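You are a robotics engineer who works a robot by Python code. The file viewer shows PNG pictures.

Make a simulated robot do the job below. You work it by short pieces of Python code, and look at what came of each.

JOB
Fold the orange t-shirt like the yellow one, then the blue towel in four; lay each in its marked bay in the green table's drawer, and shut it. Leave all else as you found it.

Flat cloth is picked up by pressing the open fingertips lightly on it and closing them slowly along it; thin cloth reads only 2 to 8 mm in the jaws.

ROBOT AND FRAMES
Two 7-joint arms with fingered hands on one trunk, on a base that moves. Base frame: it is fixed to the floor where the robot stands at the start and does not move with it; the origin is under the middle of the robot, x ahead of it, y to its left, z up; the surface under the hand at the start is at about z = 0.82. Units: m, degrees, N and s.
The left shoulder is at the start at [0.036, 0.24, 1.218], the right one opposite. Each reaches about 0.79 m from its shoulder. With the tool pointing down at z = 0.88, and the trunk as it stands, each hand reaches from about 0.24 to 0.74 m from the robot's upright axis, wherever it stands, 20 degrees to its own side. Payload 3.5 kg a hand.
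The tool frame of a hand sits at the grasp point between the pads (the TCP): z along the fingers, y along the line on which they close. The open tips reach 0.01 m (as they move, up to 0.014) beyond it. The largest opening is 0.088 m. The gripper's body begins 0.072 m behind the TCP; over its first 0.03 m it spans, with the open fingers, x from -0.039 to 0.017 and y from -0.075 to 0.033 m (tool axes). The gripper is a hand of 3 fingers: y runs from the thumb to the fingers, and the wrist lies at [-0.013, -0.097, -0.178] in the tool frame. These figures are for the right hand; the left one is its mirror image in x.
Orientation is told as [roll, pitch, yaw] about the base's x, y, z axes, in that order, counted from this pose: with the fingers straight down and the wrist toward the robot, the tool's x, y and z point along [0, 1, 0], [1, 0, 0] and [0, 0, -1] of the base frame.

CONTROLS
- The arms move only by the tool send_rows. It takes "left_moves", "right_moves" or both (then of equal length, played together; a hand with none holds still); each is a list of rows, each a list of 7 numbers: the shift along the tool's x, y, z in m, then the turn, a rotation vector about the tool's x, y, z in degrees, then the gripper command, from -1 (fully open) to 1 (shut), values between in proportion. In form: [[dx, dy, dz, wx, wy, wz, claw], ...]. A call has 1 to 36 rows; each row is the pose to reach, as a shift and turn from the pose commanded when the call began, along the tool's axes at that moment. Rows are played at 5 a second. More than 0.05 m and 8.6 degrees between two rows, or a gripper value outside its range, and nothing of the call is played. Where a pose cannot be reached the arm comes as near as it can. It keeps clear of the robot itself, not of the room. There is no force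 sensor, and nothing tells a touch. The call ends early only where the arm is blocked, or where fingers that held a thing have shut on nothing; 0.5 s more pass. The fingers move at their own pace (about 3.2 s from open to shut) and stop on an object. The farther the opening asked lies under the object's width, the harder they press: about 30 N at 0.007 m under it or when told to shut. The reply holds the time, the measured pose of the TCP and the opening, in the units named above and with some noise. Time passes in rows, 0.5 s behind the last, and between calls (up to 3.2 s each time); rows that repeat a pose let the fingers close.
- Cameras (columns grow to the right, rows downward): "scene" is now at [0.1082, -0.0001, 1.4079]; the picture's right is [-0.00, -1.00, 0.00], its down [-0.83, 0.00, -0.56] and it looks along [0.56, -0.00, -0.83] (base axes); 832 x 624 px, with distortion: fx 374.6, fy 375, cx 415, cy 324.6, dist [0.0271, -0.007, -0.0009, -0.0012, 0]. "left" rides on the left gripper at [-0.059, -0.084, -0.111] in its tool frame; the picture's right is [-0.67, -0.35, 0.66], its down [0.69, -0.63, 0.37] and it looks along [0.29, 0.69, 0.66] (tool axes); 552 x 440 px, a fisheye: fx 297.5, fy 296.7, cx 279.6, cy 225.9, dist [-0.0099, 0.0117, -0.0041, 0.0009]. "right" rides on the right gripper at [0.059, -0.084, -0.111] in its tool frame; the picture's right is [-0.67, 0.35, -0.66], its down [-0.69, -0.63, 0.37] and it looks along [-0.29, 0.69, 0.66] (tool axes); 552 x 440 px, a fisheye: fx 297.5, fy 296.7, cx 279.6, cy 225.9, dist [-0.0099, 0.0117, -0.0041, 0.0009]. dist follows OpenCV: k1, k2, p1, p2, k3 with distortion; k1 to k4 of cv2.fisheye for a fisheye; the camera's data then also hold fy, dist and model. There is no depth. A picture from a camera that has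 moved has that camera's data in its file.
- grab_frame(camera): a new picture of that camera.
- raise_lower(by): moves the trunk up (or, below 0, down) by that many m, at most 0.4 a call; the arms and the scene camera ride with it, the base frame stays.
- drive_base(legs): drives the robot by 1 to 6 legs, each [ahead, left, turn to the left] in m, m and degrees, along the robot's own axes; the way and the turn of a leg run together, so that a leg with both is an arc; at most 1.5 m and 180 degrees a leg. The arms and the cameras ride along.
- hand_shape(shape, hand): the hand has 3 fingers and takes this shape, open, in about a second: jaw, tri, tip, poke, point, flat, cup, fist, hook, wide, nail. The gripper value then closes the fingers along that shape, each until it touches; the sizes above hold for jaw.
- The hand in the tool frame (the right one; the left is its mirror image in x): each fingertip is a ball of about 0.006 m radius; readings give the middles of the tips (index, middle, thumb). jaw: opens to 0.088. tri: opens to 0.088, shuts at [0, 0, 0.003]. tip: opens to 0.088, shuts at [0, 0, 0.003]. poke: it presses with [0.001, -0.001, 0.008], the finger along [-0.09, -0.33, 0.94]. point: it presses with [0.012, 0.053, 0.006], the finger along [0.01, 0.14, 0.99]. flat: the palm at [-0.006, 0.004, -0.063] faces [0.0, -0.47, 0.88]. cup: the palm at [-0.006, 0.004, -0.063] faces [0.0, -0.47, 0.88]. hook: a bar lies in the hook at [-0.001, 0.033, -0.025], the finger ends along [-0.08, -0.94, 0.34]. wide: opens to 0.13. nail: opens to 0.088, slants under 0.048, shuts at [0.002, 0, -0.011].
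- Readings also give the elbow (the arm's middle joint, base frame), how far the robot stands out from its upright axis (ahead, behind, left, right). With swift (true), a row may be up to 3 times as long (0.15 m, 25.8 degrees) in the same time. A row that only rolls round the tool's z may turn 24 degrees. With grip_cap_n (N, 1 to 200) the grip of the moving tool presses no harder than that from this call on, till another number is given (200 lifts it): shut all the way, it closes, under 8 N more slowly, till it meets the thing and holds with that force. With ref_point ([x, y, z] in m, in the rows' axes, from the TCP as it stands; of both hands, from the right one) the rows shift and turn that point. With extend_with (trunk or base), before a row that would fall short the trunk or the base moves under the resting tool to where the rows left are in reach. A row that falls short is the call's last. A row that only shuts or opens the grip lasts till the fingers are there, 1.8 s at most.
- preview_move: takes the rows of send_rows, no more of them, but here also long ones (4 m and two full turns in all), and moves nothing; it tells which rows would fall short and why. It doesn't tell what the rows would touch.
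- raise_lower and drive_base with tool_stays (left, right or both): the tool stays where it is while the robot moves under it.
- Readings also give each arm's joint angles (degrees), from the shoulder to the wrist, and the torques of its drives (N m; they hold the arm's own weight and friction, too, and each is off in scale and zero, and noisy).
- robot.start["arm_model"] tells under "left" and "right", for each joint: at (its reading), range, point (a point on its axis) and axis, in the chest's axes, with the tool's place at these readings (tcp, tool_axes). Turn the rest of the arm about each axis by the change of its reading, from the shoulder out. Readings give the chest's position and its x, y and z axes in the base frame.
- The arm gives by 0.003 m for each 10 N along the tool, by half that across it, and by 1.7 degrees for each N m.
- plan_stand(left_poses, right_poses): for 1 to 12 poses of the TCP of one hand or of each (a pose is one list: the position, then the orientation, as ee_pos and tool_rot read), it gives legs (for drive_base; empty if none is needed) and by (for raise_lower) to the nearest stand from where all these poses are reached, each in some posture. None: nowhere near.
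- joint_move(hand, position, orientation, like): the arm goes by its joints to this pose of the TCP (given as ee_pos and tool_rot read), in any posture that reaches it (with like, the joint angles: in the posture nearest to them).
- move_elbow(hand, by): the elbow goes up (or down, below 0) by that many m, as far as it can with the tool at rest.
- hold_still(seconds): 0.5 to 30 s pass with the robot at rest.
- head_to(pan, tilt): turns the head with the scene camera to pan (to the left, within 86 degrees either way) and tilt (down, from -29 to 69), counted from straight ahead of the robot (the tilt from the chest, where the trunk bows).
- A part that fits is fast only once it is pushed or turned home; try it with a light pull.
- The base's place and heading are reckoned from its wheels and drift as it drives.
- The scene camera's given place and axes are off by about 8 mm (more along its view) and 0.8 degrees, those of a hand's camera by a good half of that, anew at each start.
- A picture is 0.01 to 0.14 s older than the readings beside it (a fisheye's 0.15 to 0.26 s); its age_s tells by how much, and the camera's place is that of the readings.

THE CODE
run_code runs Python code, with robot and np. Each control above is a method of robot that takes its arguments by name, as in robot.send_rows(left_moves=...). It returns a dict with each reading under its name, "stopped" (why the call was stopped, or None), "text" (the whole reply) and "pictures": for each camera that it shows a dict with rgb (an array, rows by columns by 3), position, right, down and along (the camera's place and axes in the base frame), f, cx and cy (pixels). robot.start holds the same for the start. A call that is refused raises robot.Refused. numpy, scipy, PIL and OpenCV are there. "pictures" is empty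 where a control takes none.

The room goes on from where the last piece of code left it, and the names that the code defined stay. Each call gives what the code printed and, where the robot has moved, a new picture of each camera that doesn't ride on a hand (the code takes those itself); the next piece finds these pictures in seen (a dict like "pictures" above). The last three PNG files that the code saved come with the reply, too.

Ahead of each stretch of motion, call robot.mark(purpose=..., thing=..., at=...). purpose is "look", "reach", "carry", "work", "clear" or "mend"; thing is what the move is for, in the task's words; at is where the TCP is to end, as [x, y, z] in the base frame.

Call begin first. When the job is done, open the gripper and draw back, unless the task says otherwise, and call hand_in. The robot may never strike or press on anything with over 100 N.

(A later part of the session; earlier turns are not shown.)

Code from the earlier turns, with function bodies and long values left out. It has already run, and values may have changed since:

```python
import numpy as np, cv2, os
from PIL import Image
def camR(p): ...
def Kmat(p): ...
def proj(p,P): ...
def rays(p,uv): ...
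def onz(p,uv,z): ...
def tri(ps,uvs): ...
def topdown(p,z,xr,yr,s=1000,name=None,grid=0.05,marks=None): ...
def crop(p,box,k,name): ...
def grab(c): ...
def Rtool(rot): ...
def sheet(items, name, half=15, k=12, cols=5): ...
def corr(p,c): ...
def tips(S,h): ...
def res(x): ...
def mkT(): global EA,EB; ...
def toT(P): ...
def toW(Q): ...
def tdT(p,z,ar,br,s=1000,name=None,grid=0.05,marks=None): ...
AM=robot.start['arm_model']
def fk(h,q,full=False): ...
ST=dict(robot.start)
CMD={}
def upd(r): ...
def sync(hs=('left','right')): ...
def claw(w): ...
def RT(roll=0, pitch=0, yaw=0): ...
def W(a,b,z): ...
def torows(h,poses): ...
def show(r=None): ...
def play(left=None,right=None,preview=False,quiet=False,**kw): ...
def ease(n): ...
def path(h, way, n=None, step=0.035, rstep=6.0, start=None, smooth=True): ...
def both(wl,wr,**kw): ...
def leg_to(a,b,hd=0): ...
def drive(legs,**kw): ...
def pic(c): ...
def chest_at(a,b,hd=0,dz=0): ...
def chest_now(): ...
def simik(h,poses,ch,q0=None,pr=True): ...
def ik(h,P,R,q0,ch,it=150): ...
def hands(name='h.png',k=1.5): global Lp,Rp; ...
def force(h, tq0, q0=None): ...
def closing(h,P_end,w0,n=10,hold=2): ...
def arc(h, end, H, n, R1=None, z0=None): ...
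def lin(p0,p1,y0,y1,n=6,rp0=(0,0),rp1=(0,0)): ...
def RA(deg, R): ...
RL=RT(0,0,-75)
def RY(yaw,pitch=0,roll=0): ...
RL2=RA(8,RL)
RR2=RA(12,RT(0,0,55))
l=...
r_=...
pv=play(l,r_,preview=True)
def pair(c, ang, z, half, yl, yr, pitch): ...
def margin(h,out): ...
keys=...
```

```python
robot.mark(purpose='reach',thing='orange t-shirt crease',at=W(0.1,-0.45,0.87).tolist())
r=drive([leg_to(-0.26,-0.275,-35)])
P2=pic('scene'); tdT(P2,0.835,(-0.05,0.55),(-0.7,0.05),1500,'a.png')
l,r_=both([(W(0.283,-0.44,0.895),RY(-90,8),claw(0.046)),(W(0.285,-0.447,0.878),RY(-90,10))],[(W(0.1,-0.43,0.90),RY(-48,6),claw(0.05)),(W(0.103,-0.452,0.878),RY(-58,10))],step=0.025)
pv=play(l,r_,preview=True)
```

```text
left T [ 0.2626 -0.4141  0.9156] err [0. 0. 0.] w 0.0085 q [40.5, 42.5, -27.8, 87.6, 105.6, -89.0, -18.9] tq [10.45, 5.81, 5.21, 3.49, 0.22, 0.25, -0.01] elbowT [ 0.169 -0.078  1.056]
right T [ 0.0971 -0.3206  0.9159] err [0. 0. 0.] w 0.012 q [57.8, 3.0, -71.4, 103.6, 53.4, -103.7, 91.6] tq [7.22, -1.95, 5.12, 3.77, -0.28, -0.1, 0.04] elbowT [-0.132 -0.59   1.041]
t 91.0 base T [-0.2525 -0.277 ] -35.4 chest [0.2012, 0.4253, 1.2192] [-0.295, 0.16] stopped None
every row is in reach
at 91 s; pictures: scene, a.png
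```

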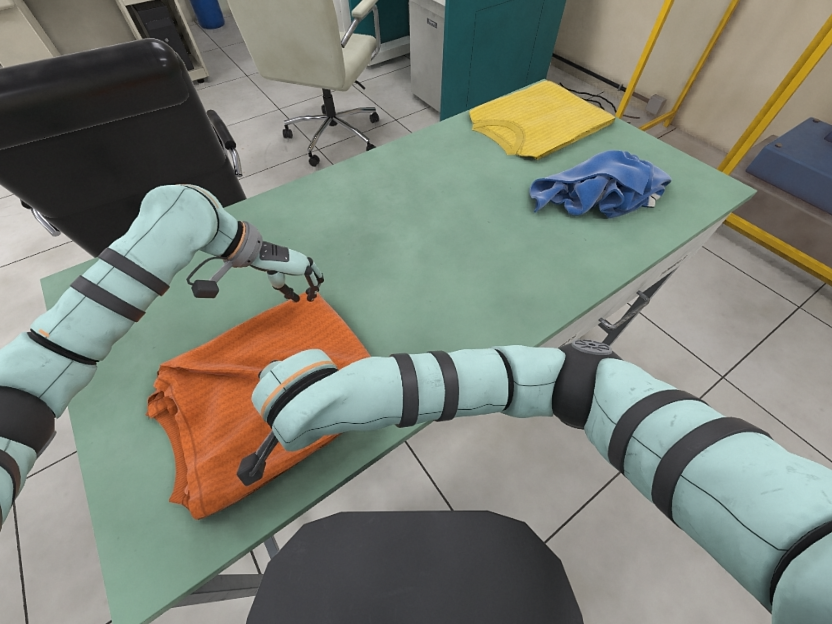

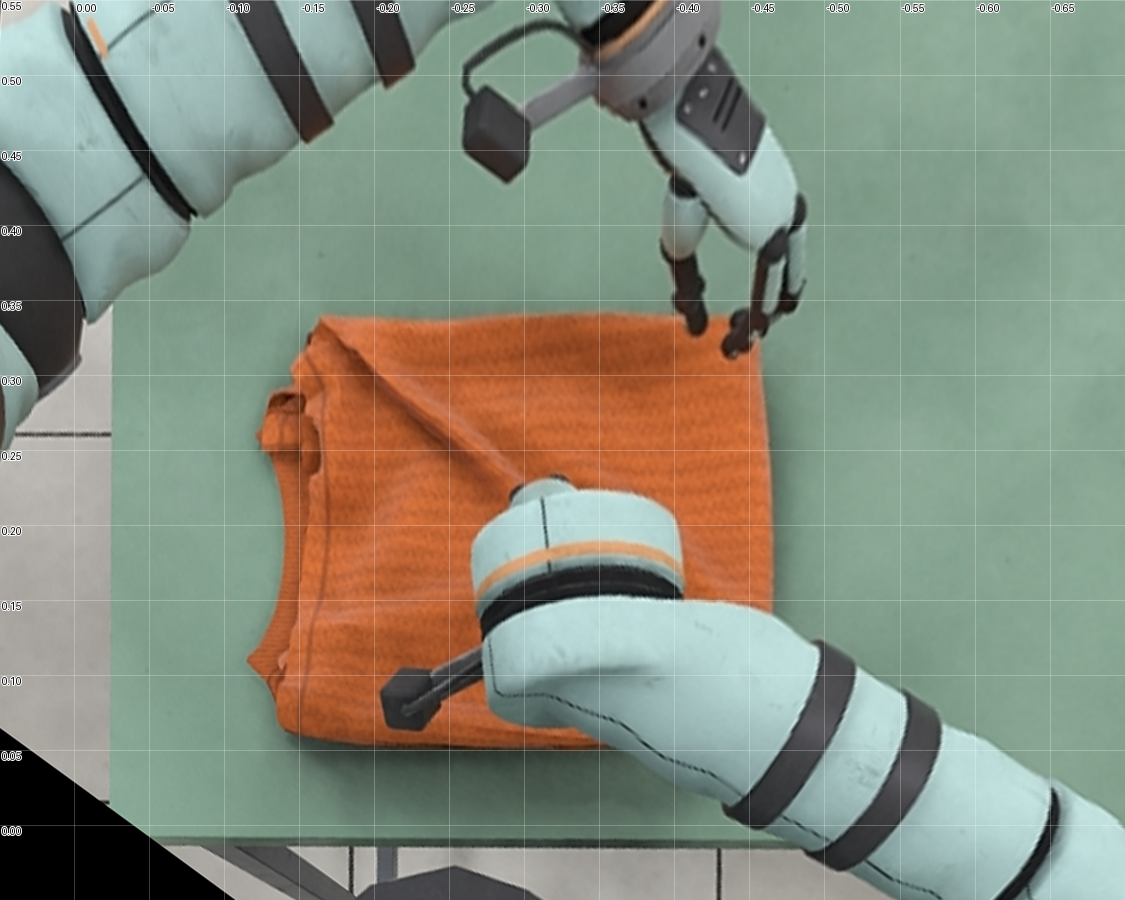

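```python
gl=(0.285,-0.442); gr=(0.108,-0.454)
l,r_=both([(W(0.283,-0.44,0.895),RY(-90,8),claw(0.046)),(W(*gl,0.872),RY(-90,10))],[(W(0.104,-0.43,0.897),RY(-48,6),claw(0.05)),(W(*gr,0.872),RY(-58,10))],step=0.025)
r=play(l,r_); hands()
tdT(Lp,0.835,(0.15,0.4),(-0.6,-0.3),2500,'b.png',marks=[toT(t)[0] for t in tips(ST,'left')])
tdT(Rp,0.835,(-0.02,0.25),(-0.6,-0.3),2500,'c.png',marks=[toT(t)[0] for t in tips(ST,'right')])
```

```text
left T [ 0.2851 -0.4418  0.8715] err [ 0.0001  0.0002 -0.0005] w 0.0437 q [45.4, 36.7, -35.4, 79.4, 86.6, -84.0, 1.7] tq [11.38, 4.91, 4.84, 3.69, 0.05, 0.14, 0.05] elbowT [ 0.17  -0.119  1.054]
right T [ 0.108  -0.4542  0.8718] err [-0.     -0.0002 -0.0002] w 0.0478 q [45.1, -0.3, -54.2, 90.1, 61.2, -141.1, 142.0] tq [7.31, -2.64, 3.43, 4.97, -0.37, -0.23, 0.02] elbowT [-0.167 -0.567  0.998]
t 93.6 base T [-0.2525 -0.277 ] -35.4 chest [0.2017, 0.4248, 1.2195] [-0.295, 0.16] stopped None
at 94 s; pictures: scene, h.png, b.png, c.png
```

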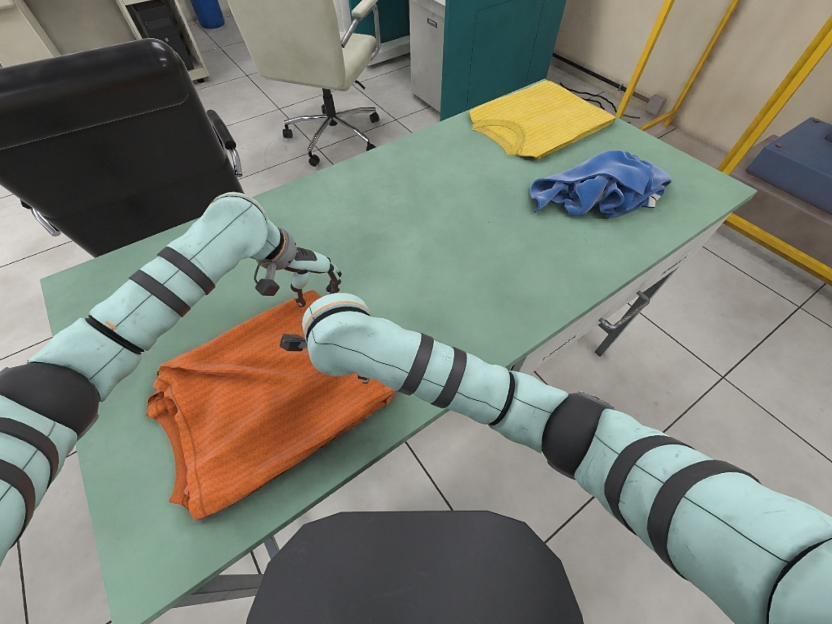

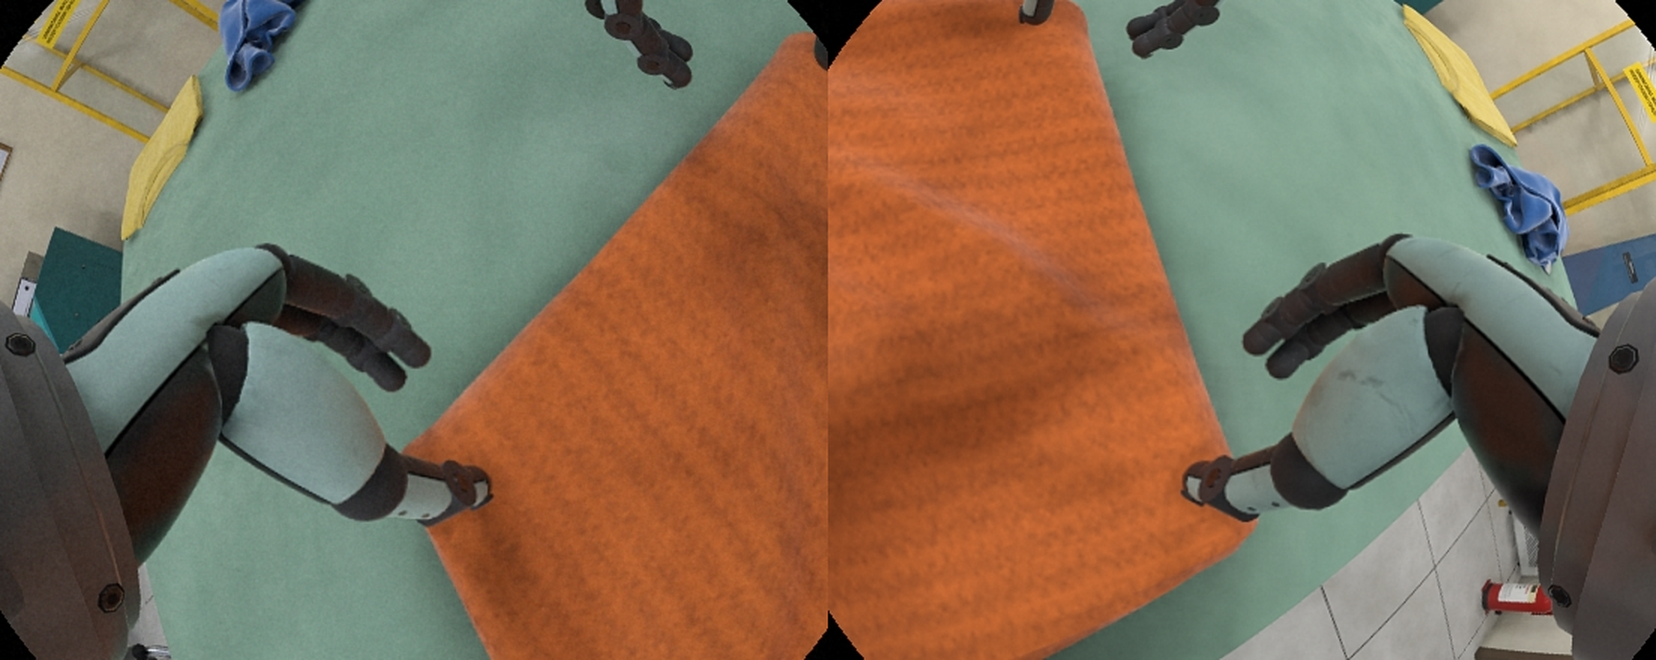

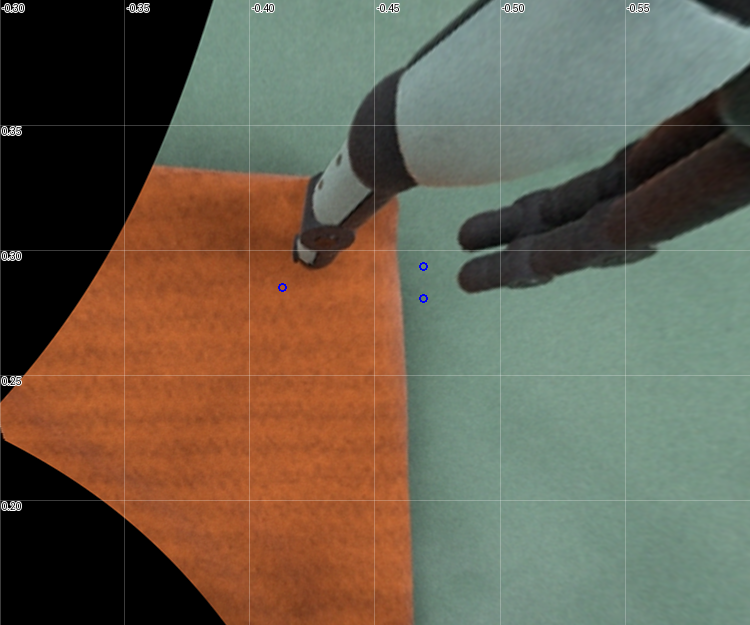

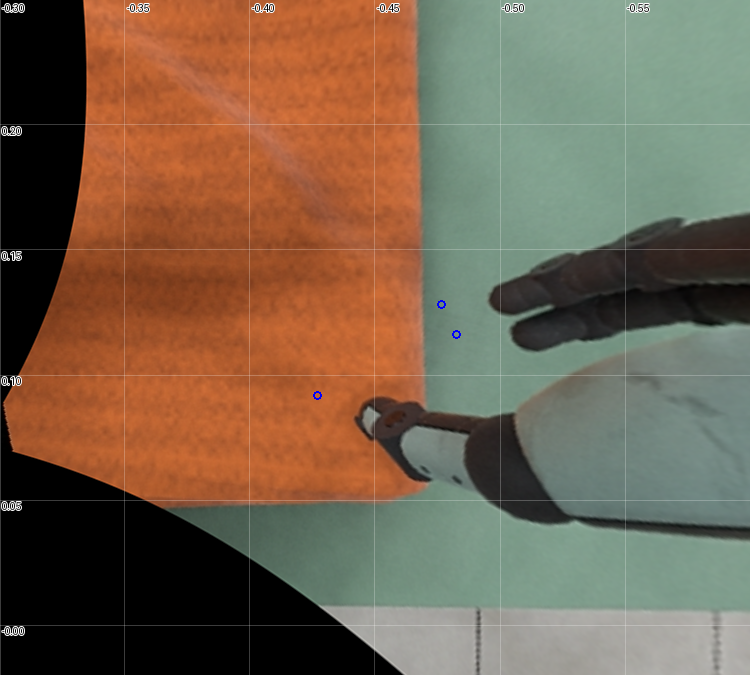

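```python
gl=(0.285,-0.444); gr=(0.104,-0.456)
l,r_=both([(W(*gl,0.85),),(W(*gl,0.831),)],[(W(*gr,0.85),),(W(*gr,0.831),)],step=0.008)
r=play(l,r_); hands('h1.png')
if all(-0.001<ST[h+'_ee_pos'][2]-CMD[h][0][2]<0.008 for h in CMD):
    robot.mark(purpose='work',thing='orange t-shirt crease',at=W(gr[0],gr[1]+0.012,0.833).tolist())
    l=path('left',[(W(gl[0],gl[1]+0.014,0.8305),RY(-90,20),1.0)],n=11); r_=path('right',[(W(gr[0]-0.007,gr[1]+0.014,0.8305),RY(-60,20),1.0)],n=11)
    r=play(l+l[-1:],r_+r_[-1:]); hands('h2.png')
```

```text
left T [ 0.2845 -0.4445  0.8343] err [-0.0005 -0.0004  0.0033] w 0.0437 q [43.7, 33.5, -35.9, 73.6, 83.0, -78.5, -4.3] tq [8.63, 3.11, 2.4, 1.85, -0.06, -0.28, -0.08] elbowT [ 0.159 -0.127  1.041]
right T [ 0.1044 -0.4565  0.835 ] err [ 0.0003 -0.0005  0.004 ] w 0.0495 q [44.8, 1.9, -59.2, 86.6, 55.1, -129.6, 138.1] tq [4.45, -1.38, 1.2, 1.66, 0.73, 0.48, -0.06] elbowT [-0.174 -0.575  0.996]
t 95.2 base T [-0.2525 -0.277 ] -35.4 chest [0.1997, 0.4263, 1.2197] [-0.295, 0.16] stopped None
left T [ 0.2847 -0.4317  0.8335] err [-0.0006 -0.0016  0.003 ] w 0.0085 q [48.1, 33.0, -40.3, 70.9, 84.3, -88.0, 2.8] tq [8.89, 4.03, 2.49, 1.38, -0.28, -0.43, -0.06] elbowT [ 0.167 -0.144  1.053]
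right T [ 0.0976 -0.443   0.8329] err [ 0.0004 -0.0011  0.0024] w 0.0092 q [44.2, 0.9, -54.4, 85.0, 63.5, -130.1, 137.6] tq [5.16, -1.99, 1.46, 3.34, 0.43, -0.05, -0.07] elbowT [-0.173 -0.572  0.994]
t 98.1 base T [-0.2525 -0.277 ] -35.4 chest [0.2, 0.4249, 1.2191] [-0.295, 0.16] stopped None
at 98 s; pictures: scene, h1.png, h2.png
```

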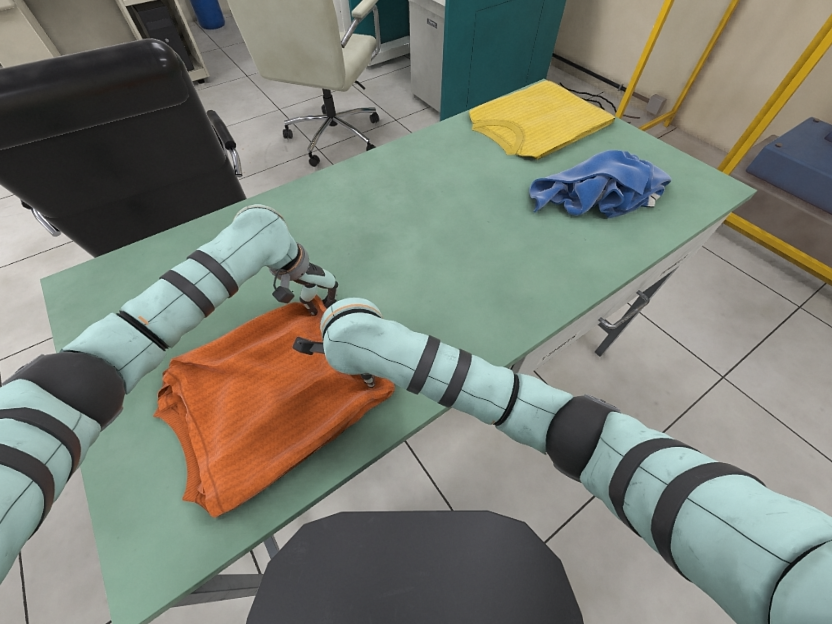

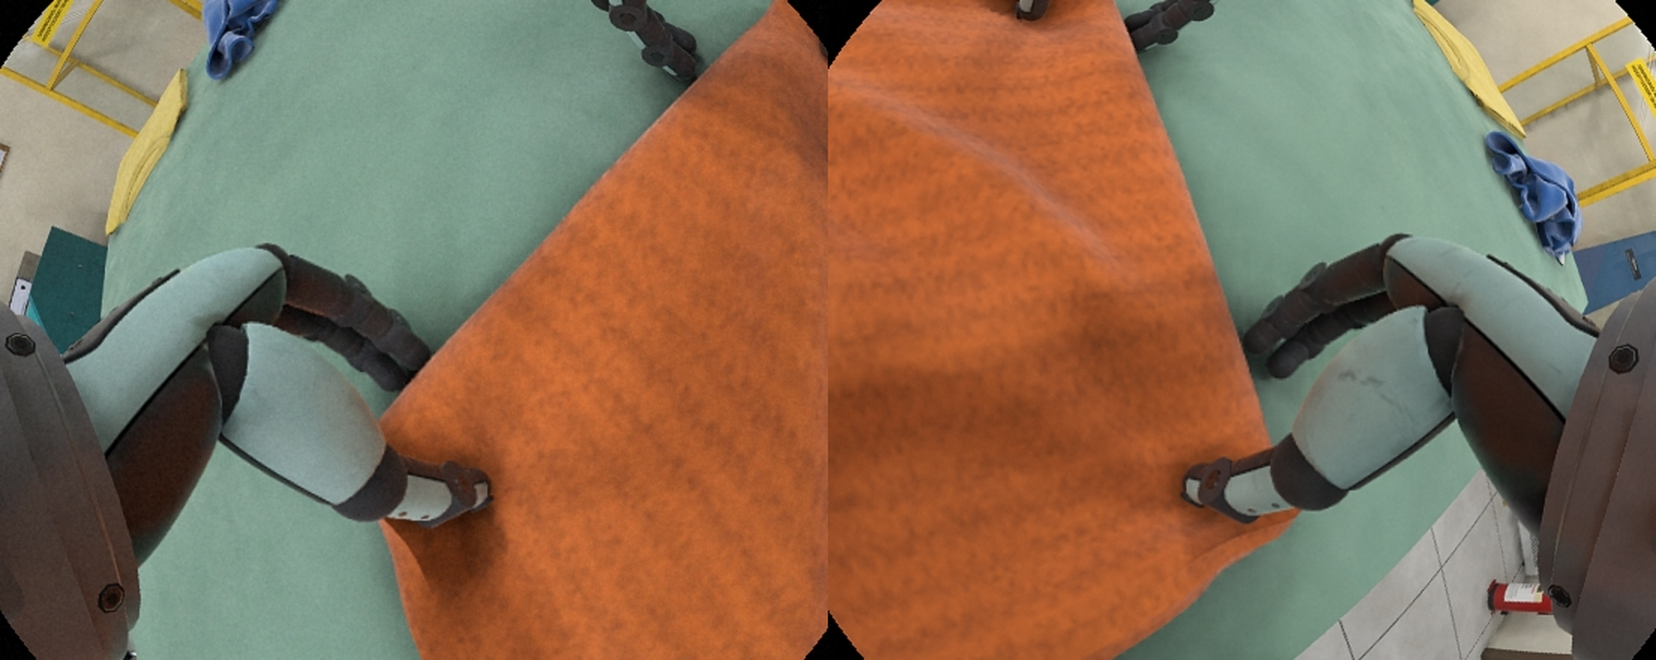

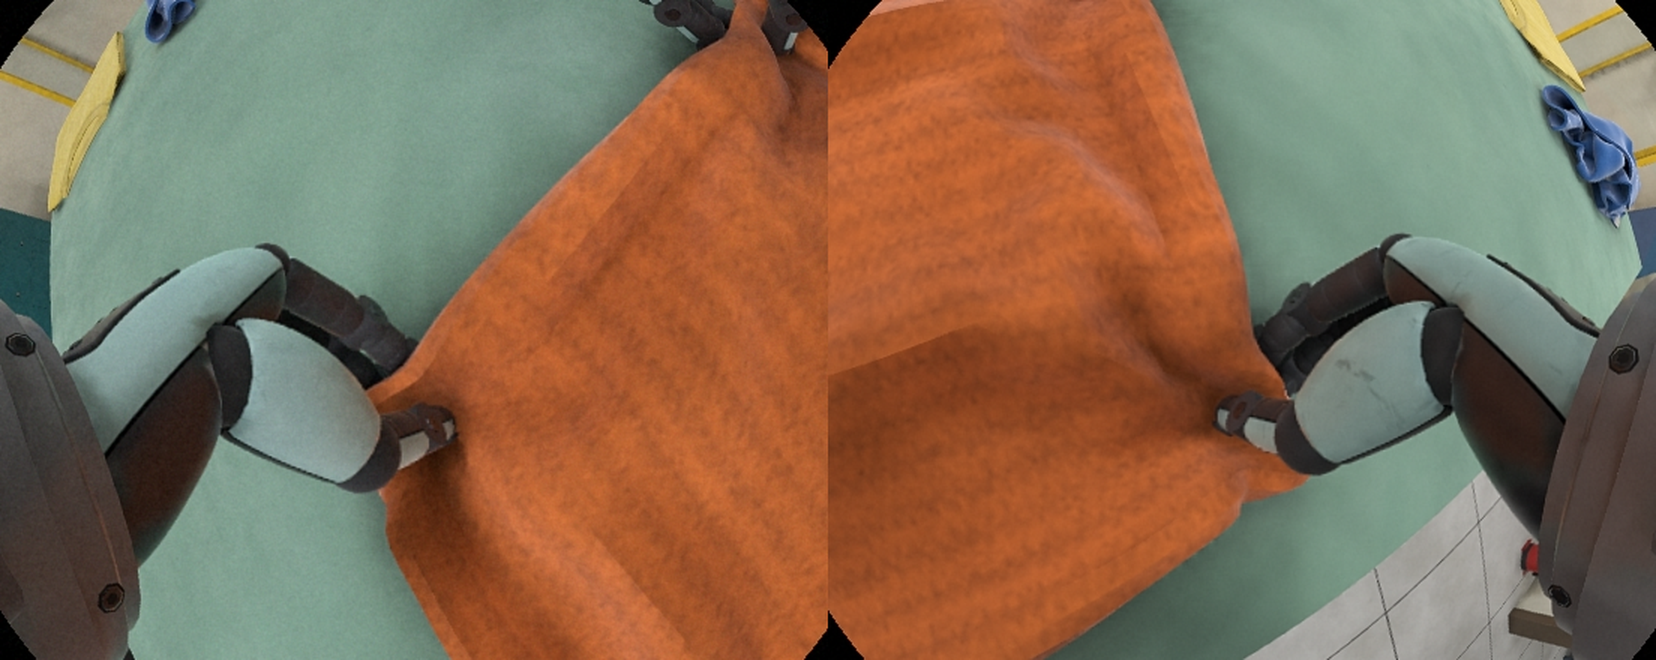

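```python
HALF=0.094
keys=[pair((0.191,-0.43),0,0.90,HALF,-90,-60,10),pair((0.193,-0.41),0,1.0,HALF,-90,-58,-5),pair((0.2,-0.39),6,1.09,HALF,-84,-53,-18),pair((0.21,-0.39),26,1.15,HALF,-64,-43,-28),pair((0.215,-0.41),40,1.17,HALF,-50,-39,-30),pair((0.21,-0.45),54.6,1.175,HALF,-35.4,-35.4,-32)]
l,r_=both([k[0] for k in keys],[k[1] for k in keys],step=0.022,rstep=5)
print(len(l),[round(float(np.linalg.norm(a[0]-b[0])),3) for a,b in zip(l,r_)])
pv=play(l,r_,preview=True)
if 'every row' in pv['text']:
    robot.mark(purpose='work',thing='orange t-shirt',at=r_[-1][0].tolist())
    r=play(l,r_); hands()
```

```text
23 [0.188, 0.188, 0.188, 0.188, 0.188, 0.189, 0.189, 0.189, 0.19, 0.191, 0.193, 0.193, 0.191, 0.19, 0.189, 0.188, 0.187, 0.186, 0.189, 0.19, 0.189, 0.188, 0.188]
right hand would fall short: row 10, 11, 12, 13, 14, 15, 16, 17 (row 10: the arm would meet the robot's body; short by 0.022 m and 3.0 degrees; another posture of the arm reaches the last pose; with extend_with the robot looks for a place from which the rows are in reach)
at 101 s; pictures: scene
```

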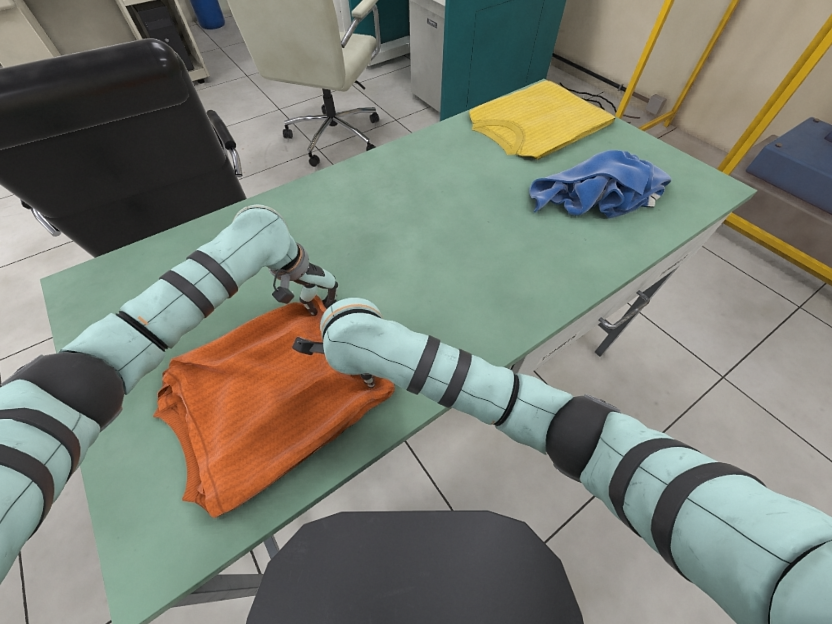

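```python
keys=[pair((0.191,-0.44),1,0.89,HALF,-89,-58,10),pair((0.198,-0.45),8,0.97,HALF,-82,-52,-2),pair((0.208,-0.465),22,1.06,HALF,-68,-44,-15),pair((0.214,-0.48),38,1.13,HALF,-52,-38,-25),pair((0.215,-0.49),54.6,1.172,HALF,-35.4,-35.4,-32)]
l,r_=both([k[0] for k in keys],[k[1] for k in keys],step=0.02,rstep=5)
print(len(l),[round(float(np.linalg.norm(a[0]-b[0])),3) for a,b in zip(l,r_)])
pv=play(l,r_,preview=True)
if 'every row' in pv['text']:
    robot.mark(purpose='work',thing='orange t-shirt',at=r_[-1][0].tolist())
    r=play(l,r_); hands()
```

```text
19 [0.188, 0.188, 0.188, 0.188, 0.188, 0.188, 0.188, 0.188, 0.188, 0.188, 0.189, 0.188, 0.188, 0.187, 0.187, 0.187, 0.187, 0.187, 0.188]
every row is in reach
left T [ 0.2695 -0.4138  1.1718] err [-0.     -0.0004 -0.0002] w 0.0044 q [48.1, 47.1, -19.7, 132.5, 58.6, -114.8, 88.5] tq [9.98, 4.48, 4.78, 0.91, -0.62, -0.12, -0.03] elbowT [ 0.193 -0.081  1.1  ]
right T [ 0.1614 -0.5665  1.1726] err [ 0.0008 -0.0001  0.0006] w 0.0051 q [88.8, 34.0, -64.4, 116.1, 68.8, -127.5, 132.2] tq [9.98, 3.96, 6.22, -0.13, -0.75, -0.56, 0.03] elbowT [-0.141 -0.716  1.239]
t 105.7 base T [-0.2525 -0.277 ] -35.4 chest [0.2015, 0.4244, 1.219] [-0.295, 0.16] stopped None
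at 106 s; pictures: scene, h.png
```

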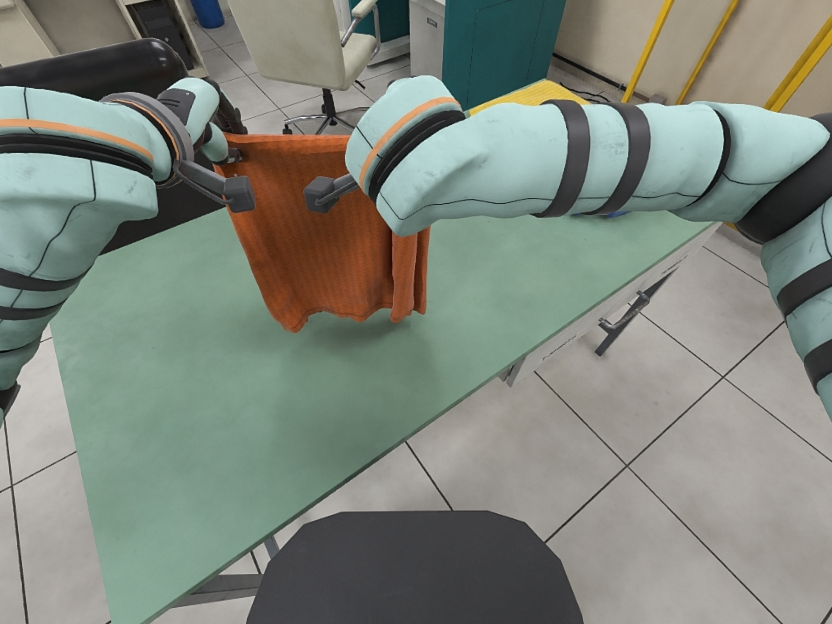

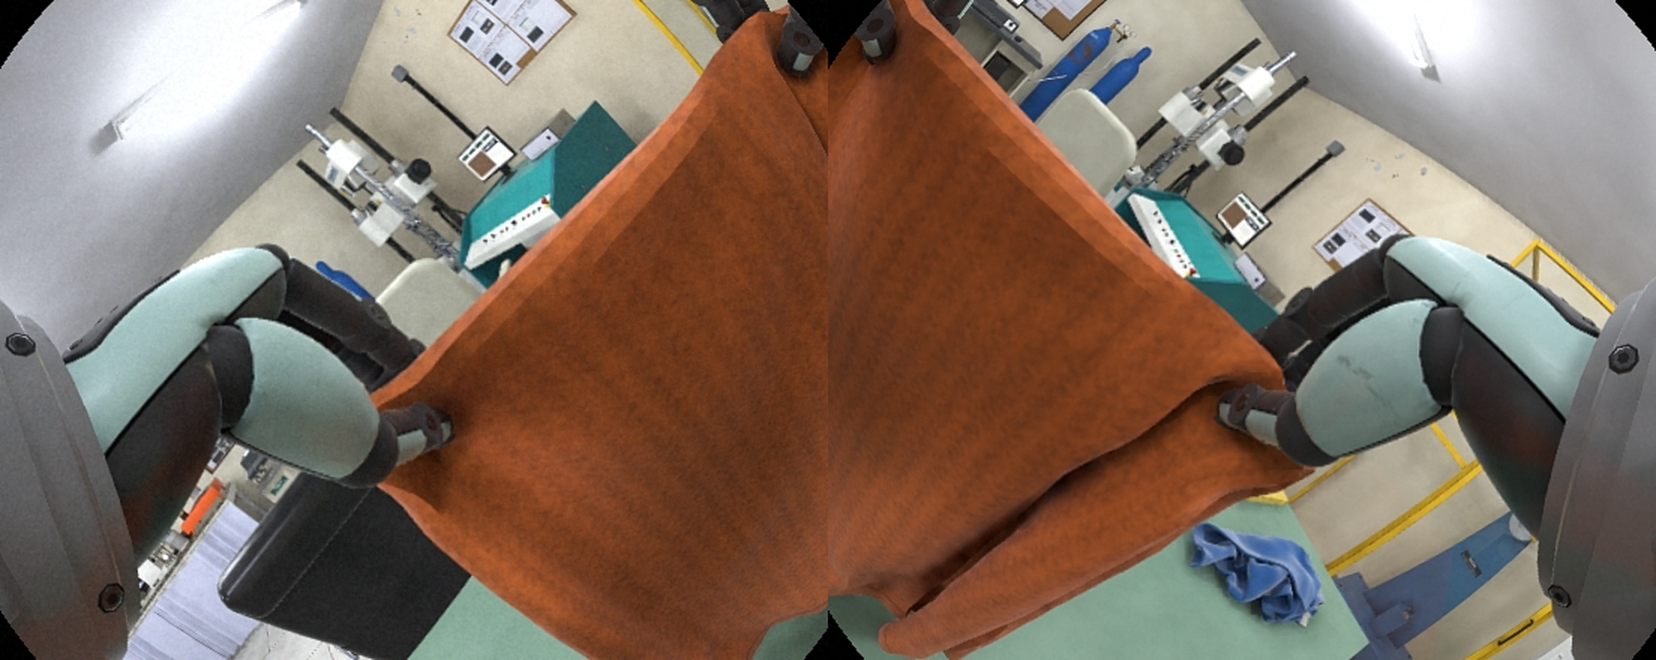

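```python
robot.mark(purpose='carry',thing='orange t-shirt',at=W(0.075,-0.29,0.85).tolist())
r=drive([leg_to(-0.30,-0.26,0)])
P2=pic('scene'); hands()
```

```text
left T [ 0.2042 -0.0634  1.1714] err [0. 0. 0.] w 0.0044 q [48.1, 47.1, -19.7, 132.4, 58.5, -114.6, 88.4] tq [9.16, 5.31, 5.11, 1.3, -0.67, -0.29, 0.04] elbowT [-0.054  0.163  1.099]
right T [ 0.2054 -0.2511  1.1713] err [0. 0. 0.] w 0.0039 q [88.7, 34.1, -64.5, 116.2, 68.7, -127.6, 132.3] tq [10.02, 3.93, 6.72, 0.38, -0.62, -0.59, 0.01] elbowT [ 0.048 -0.55   1.238]
t 108.0 base T [-0.3072 -0.2623] 0.5 chest [0.1569, 0.446, 1.219] [-0.295, 0.16] stopped None
at 108 s; pictures: scene, h.png
```

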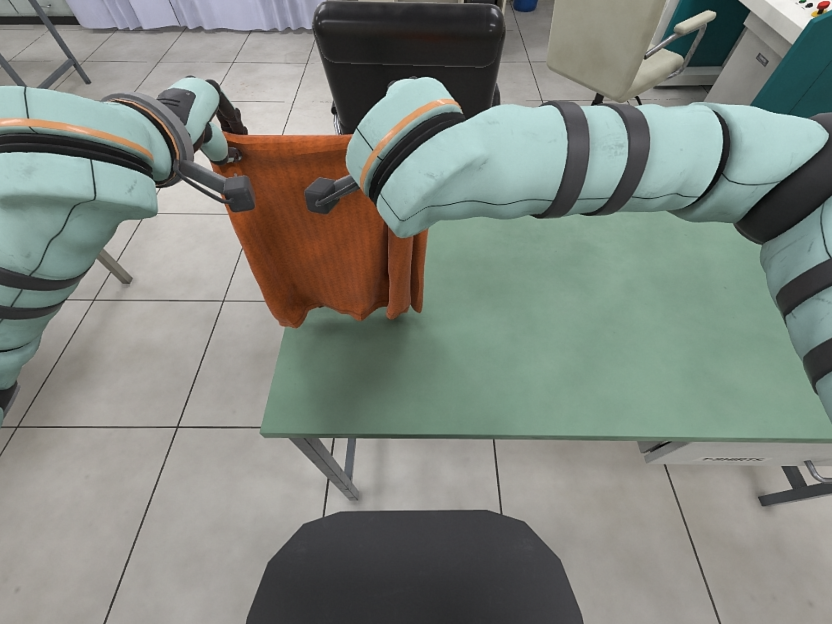

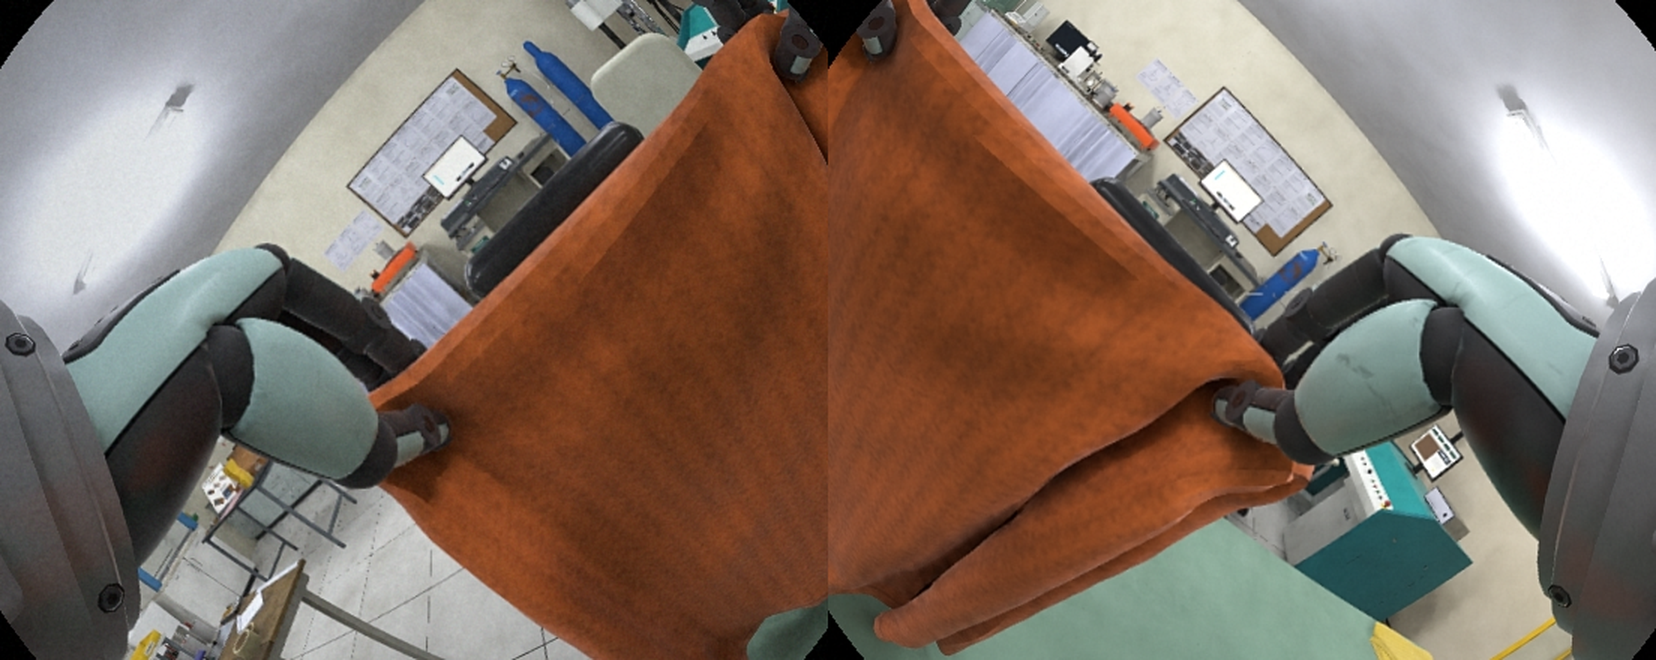

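```python
cb=-0.205
l,r_=both([(W(0.385,cb+0.097,1.165),RA(3,RY(0,-28)))],[(W(0.385,cb-0.097,1.168),RA(-13,RY(0,-28)))],step=0.022)
pv=play(l,r_,preview=True)
if 'every row' in pv['text']:
    r=play(l,r_); P2=pic('scene'); hands(); crop(P2,(220,60,520,300),4,'a.png')
```

```text
every row is in reach
left T [ 0.3844 -0.1096  1.1653] err [-0.0009 -0.0014  0.0003] w 0.0041 q [69.0, 33.3, -31.9, 83.7, 43.4, -86.1, 66.2] tq [13.51, 5.92, 5.48, 2.33, -0.93, -0.23, -0.03] elbowT [0.021 0.07  1.152]
right T [ 0.3846 -0.3024  1.1679] err [-0.0005 -0.0004 -0.0001] w 0.0039 q [92.8, 31.2, -68.2, 73.8, 53.6, -85.6, 86.0] tq [11.37, 6.97, 6.11, 0.11, -0.84, -0.6, -0.03] elbowT [ 0.051 -0.529  1.254]
t 112.3 base T [-0.3072 -0.2623] 0.5 chest [0.1575, 0.4455, 1.2198] [-0.295, 0.16] stopped None
at 112 s; pictures: scene, h.png, a.png
```

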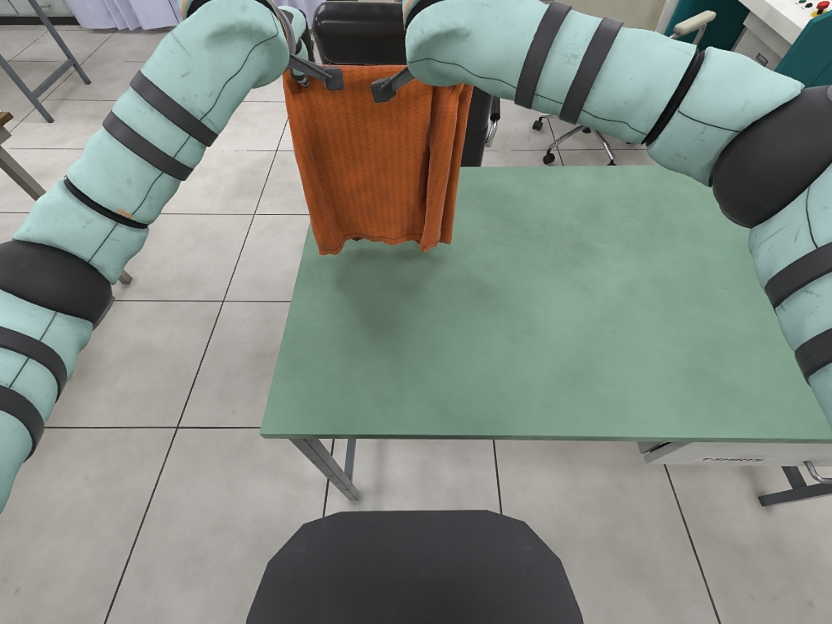

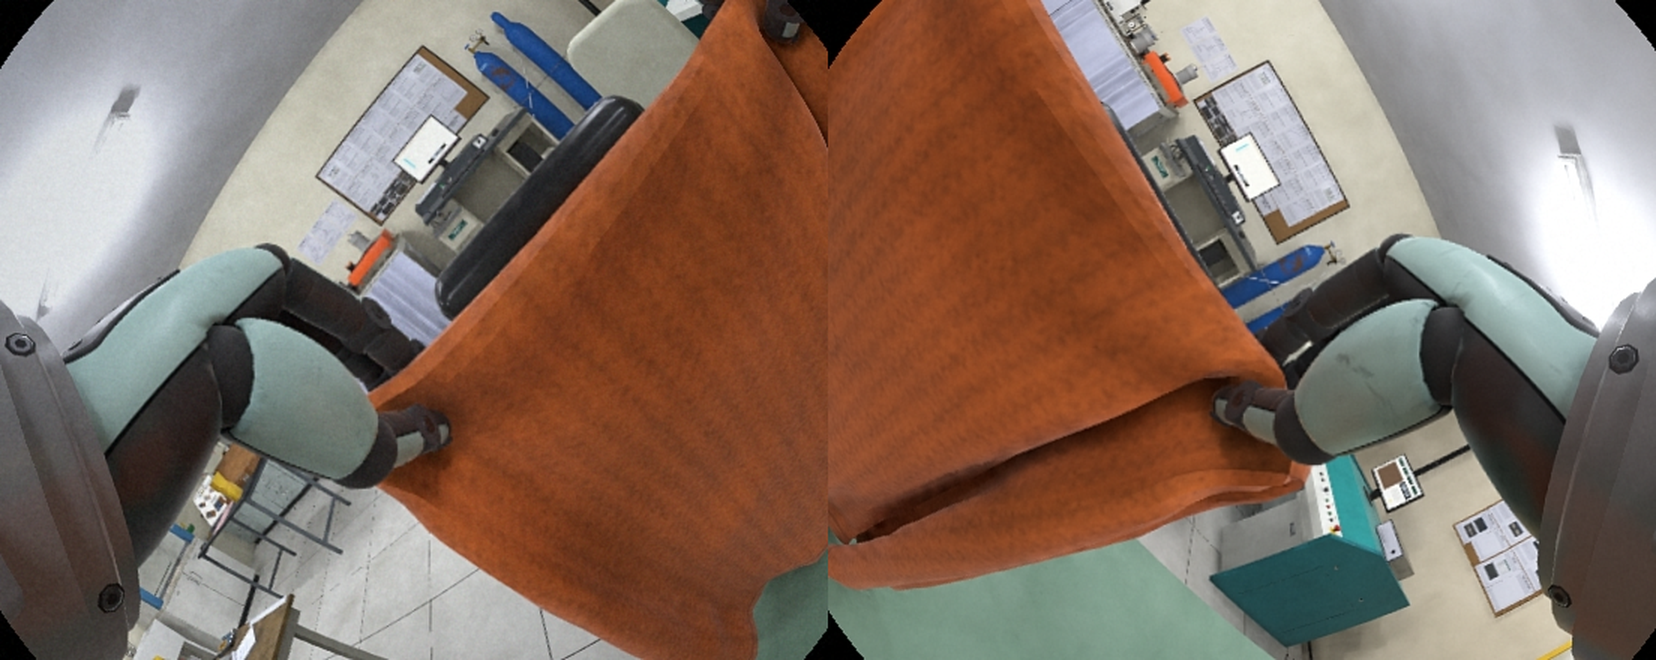

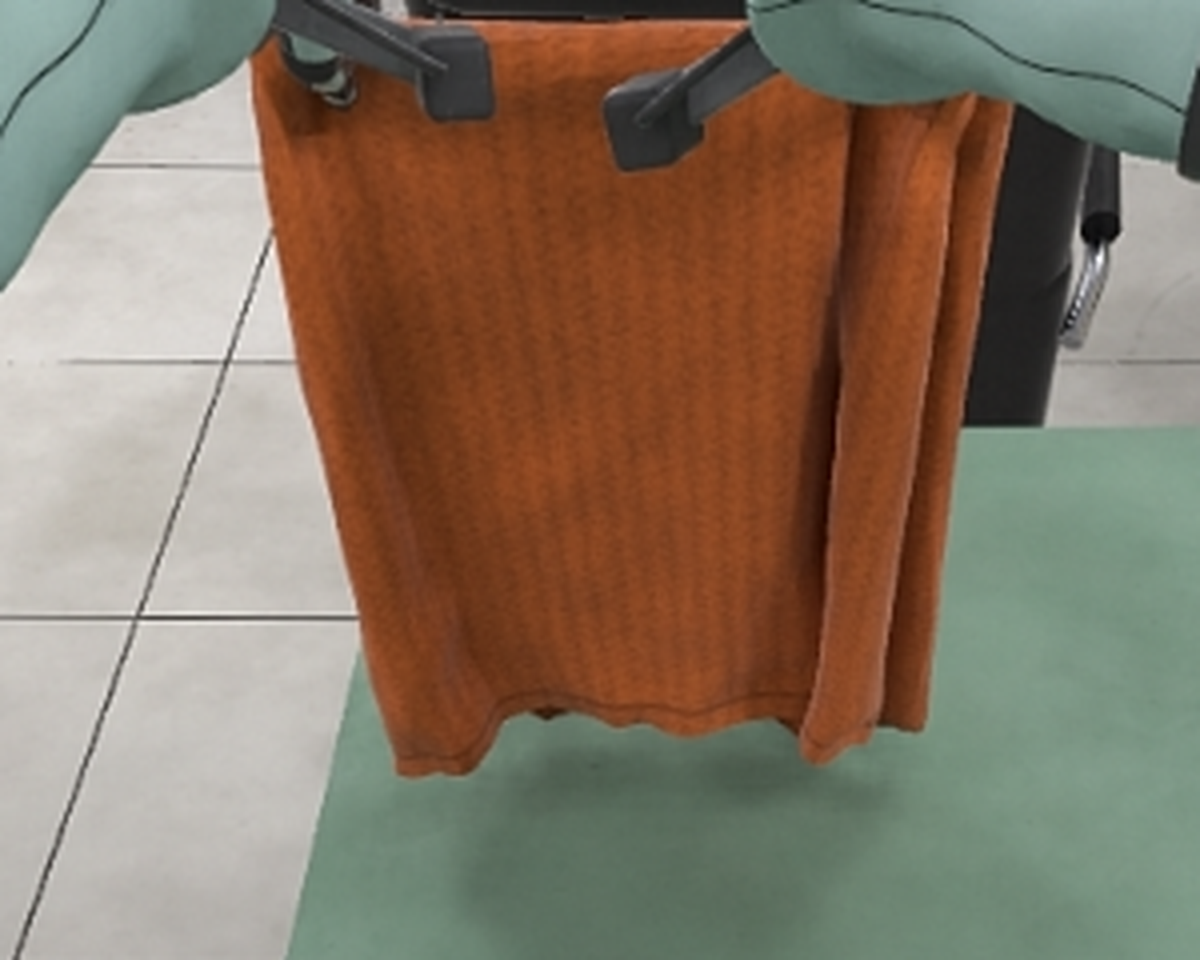

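```python
l,r_=both([(W(0.385,cb+0.097,1.16),RA(3,RY(-12,-28)))],[(W(0.385,cb-0.097,1.162),RA(-10,RY(30,-28)))],rstep=5)
pv=play(l,r_,preview=True)
if 'every row' in pv['text']:
    r=play(l,r_); P2=pic('scene'); hands(); crop(P2,(220,60,520,300),4,'a.png')
```

```text
every row is in reach
left T [ 0.3842 -0.109   1.1607] err [-0.001  -0.0008  0.0007] w 0.0044 q [67.6, 37.5, -31.1, 83.2, 52.3, -74.2, 50.8] tq [14.03, 4.95, 5.47, 2.43, -0.52, 0.08, 0.01] elbowT [0.014 0.092 1.153]
right T [ 0.3845 -0.302   1.1623] err [-0.0005  0.      0.0003] w 0.0035 q [89.7, 40.8, -65.6, 73.4, 71.0, -52.2, 42.4] tq [12.34, 5.8, 6.51, 0.02, -0.38, 0.08, 0.03] elbowT [ 0.04  -0.581  1.254]
t 116.0 base T [-0.3072 -0.2623] 0.5 chest [0.1573, 0.4457, 1.2194] [-0.295, 0.16] stopped None
at 116 s; pictures: scene, h.png, a.png
```

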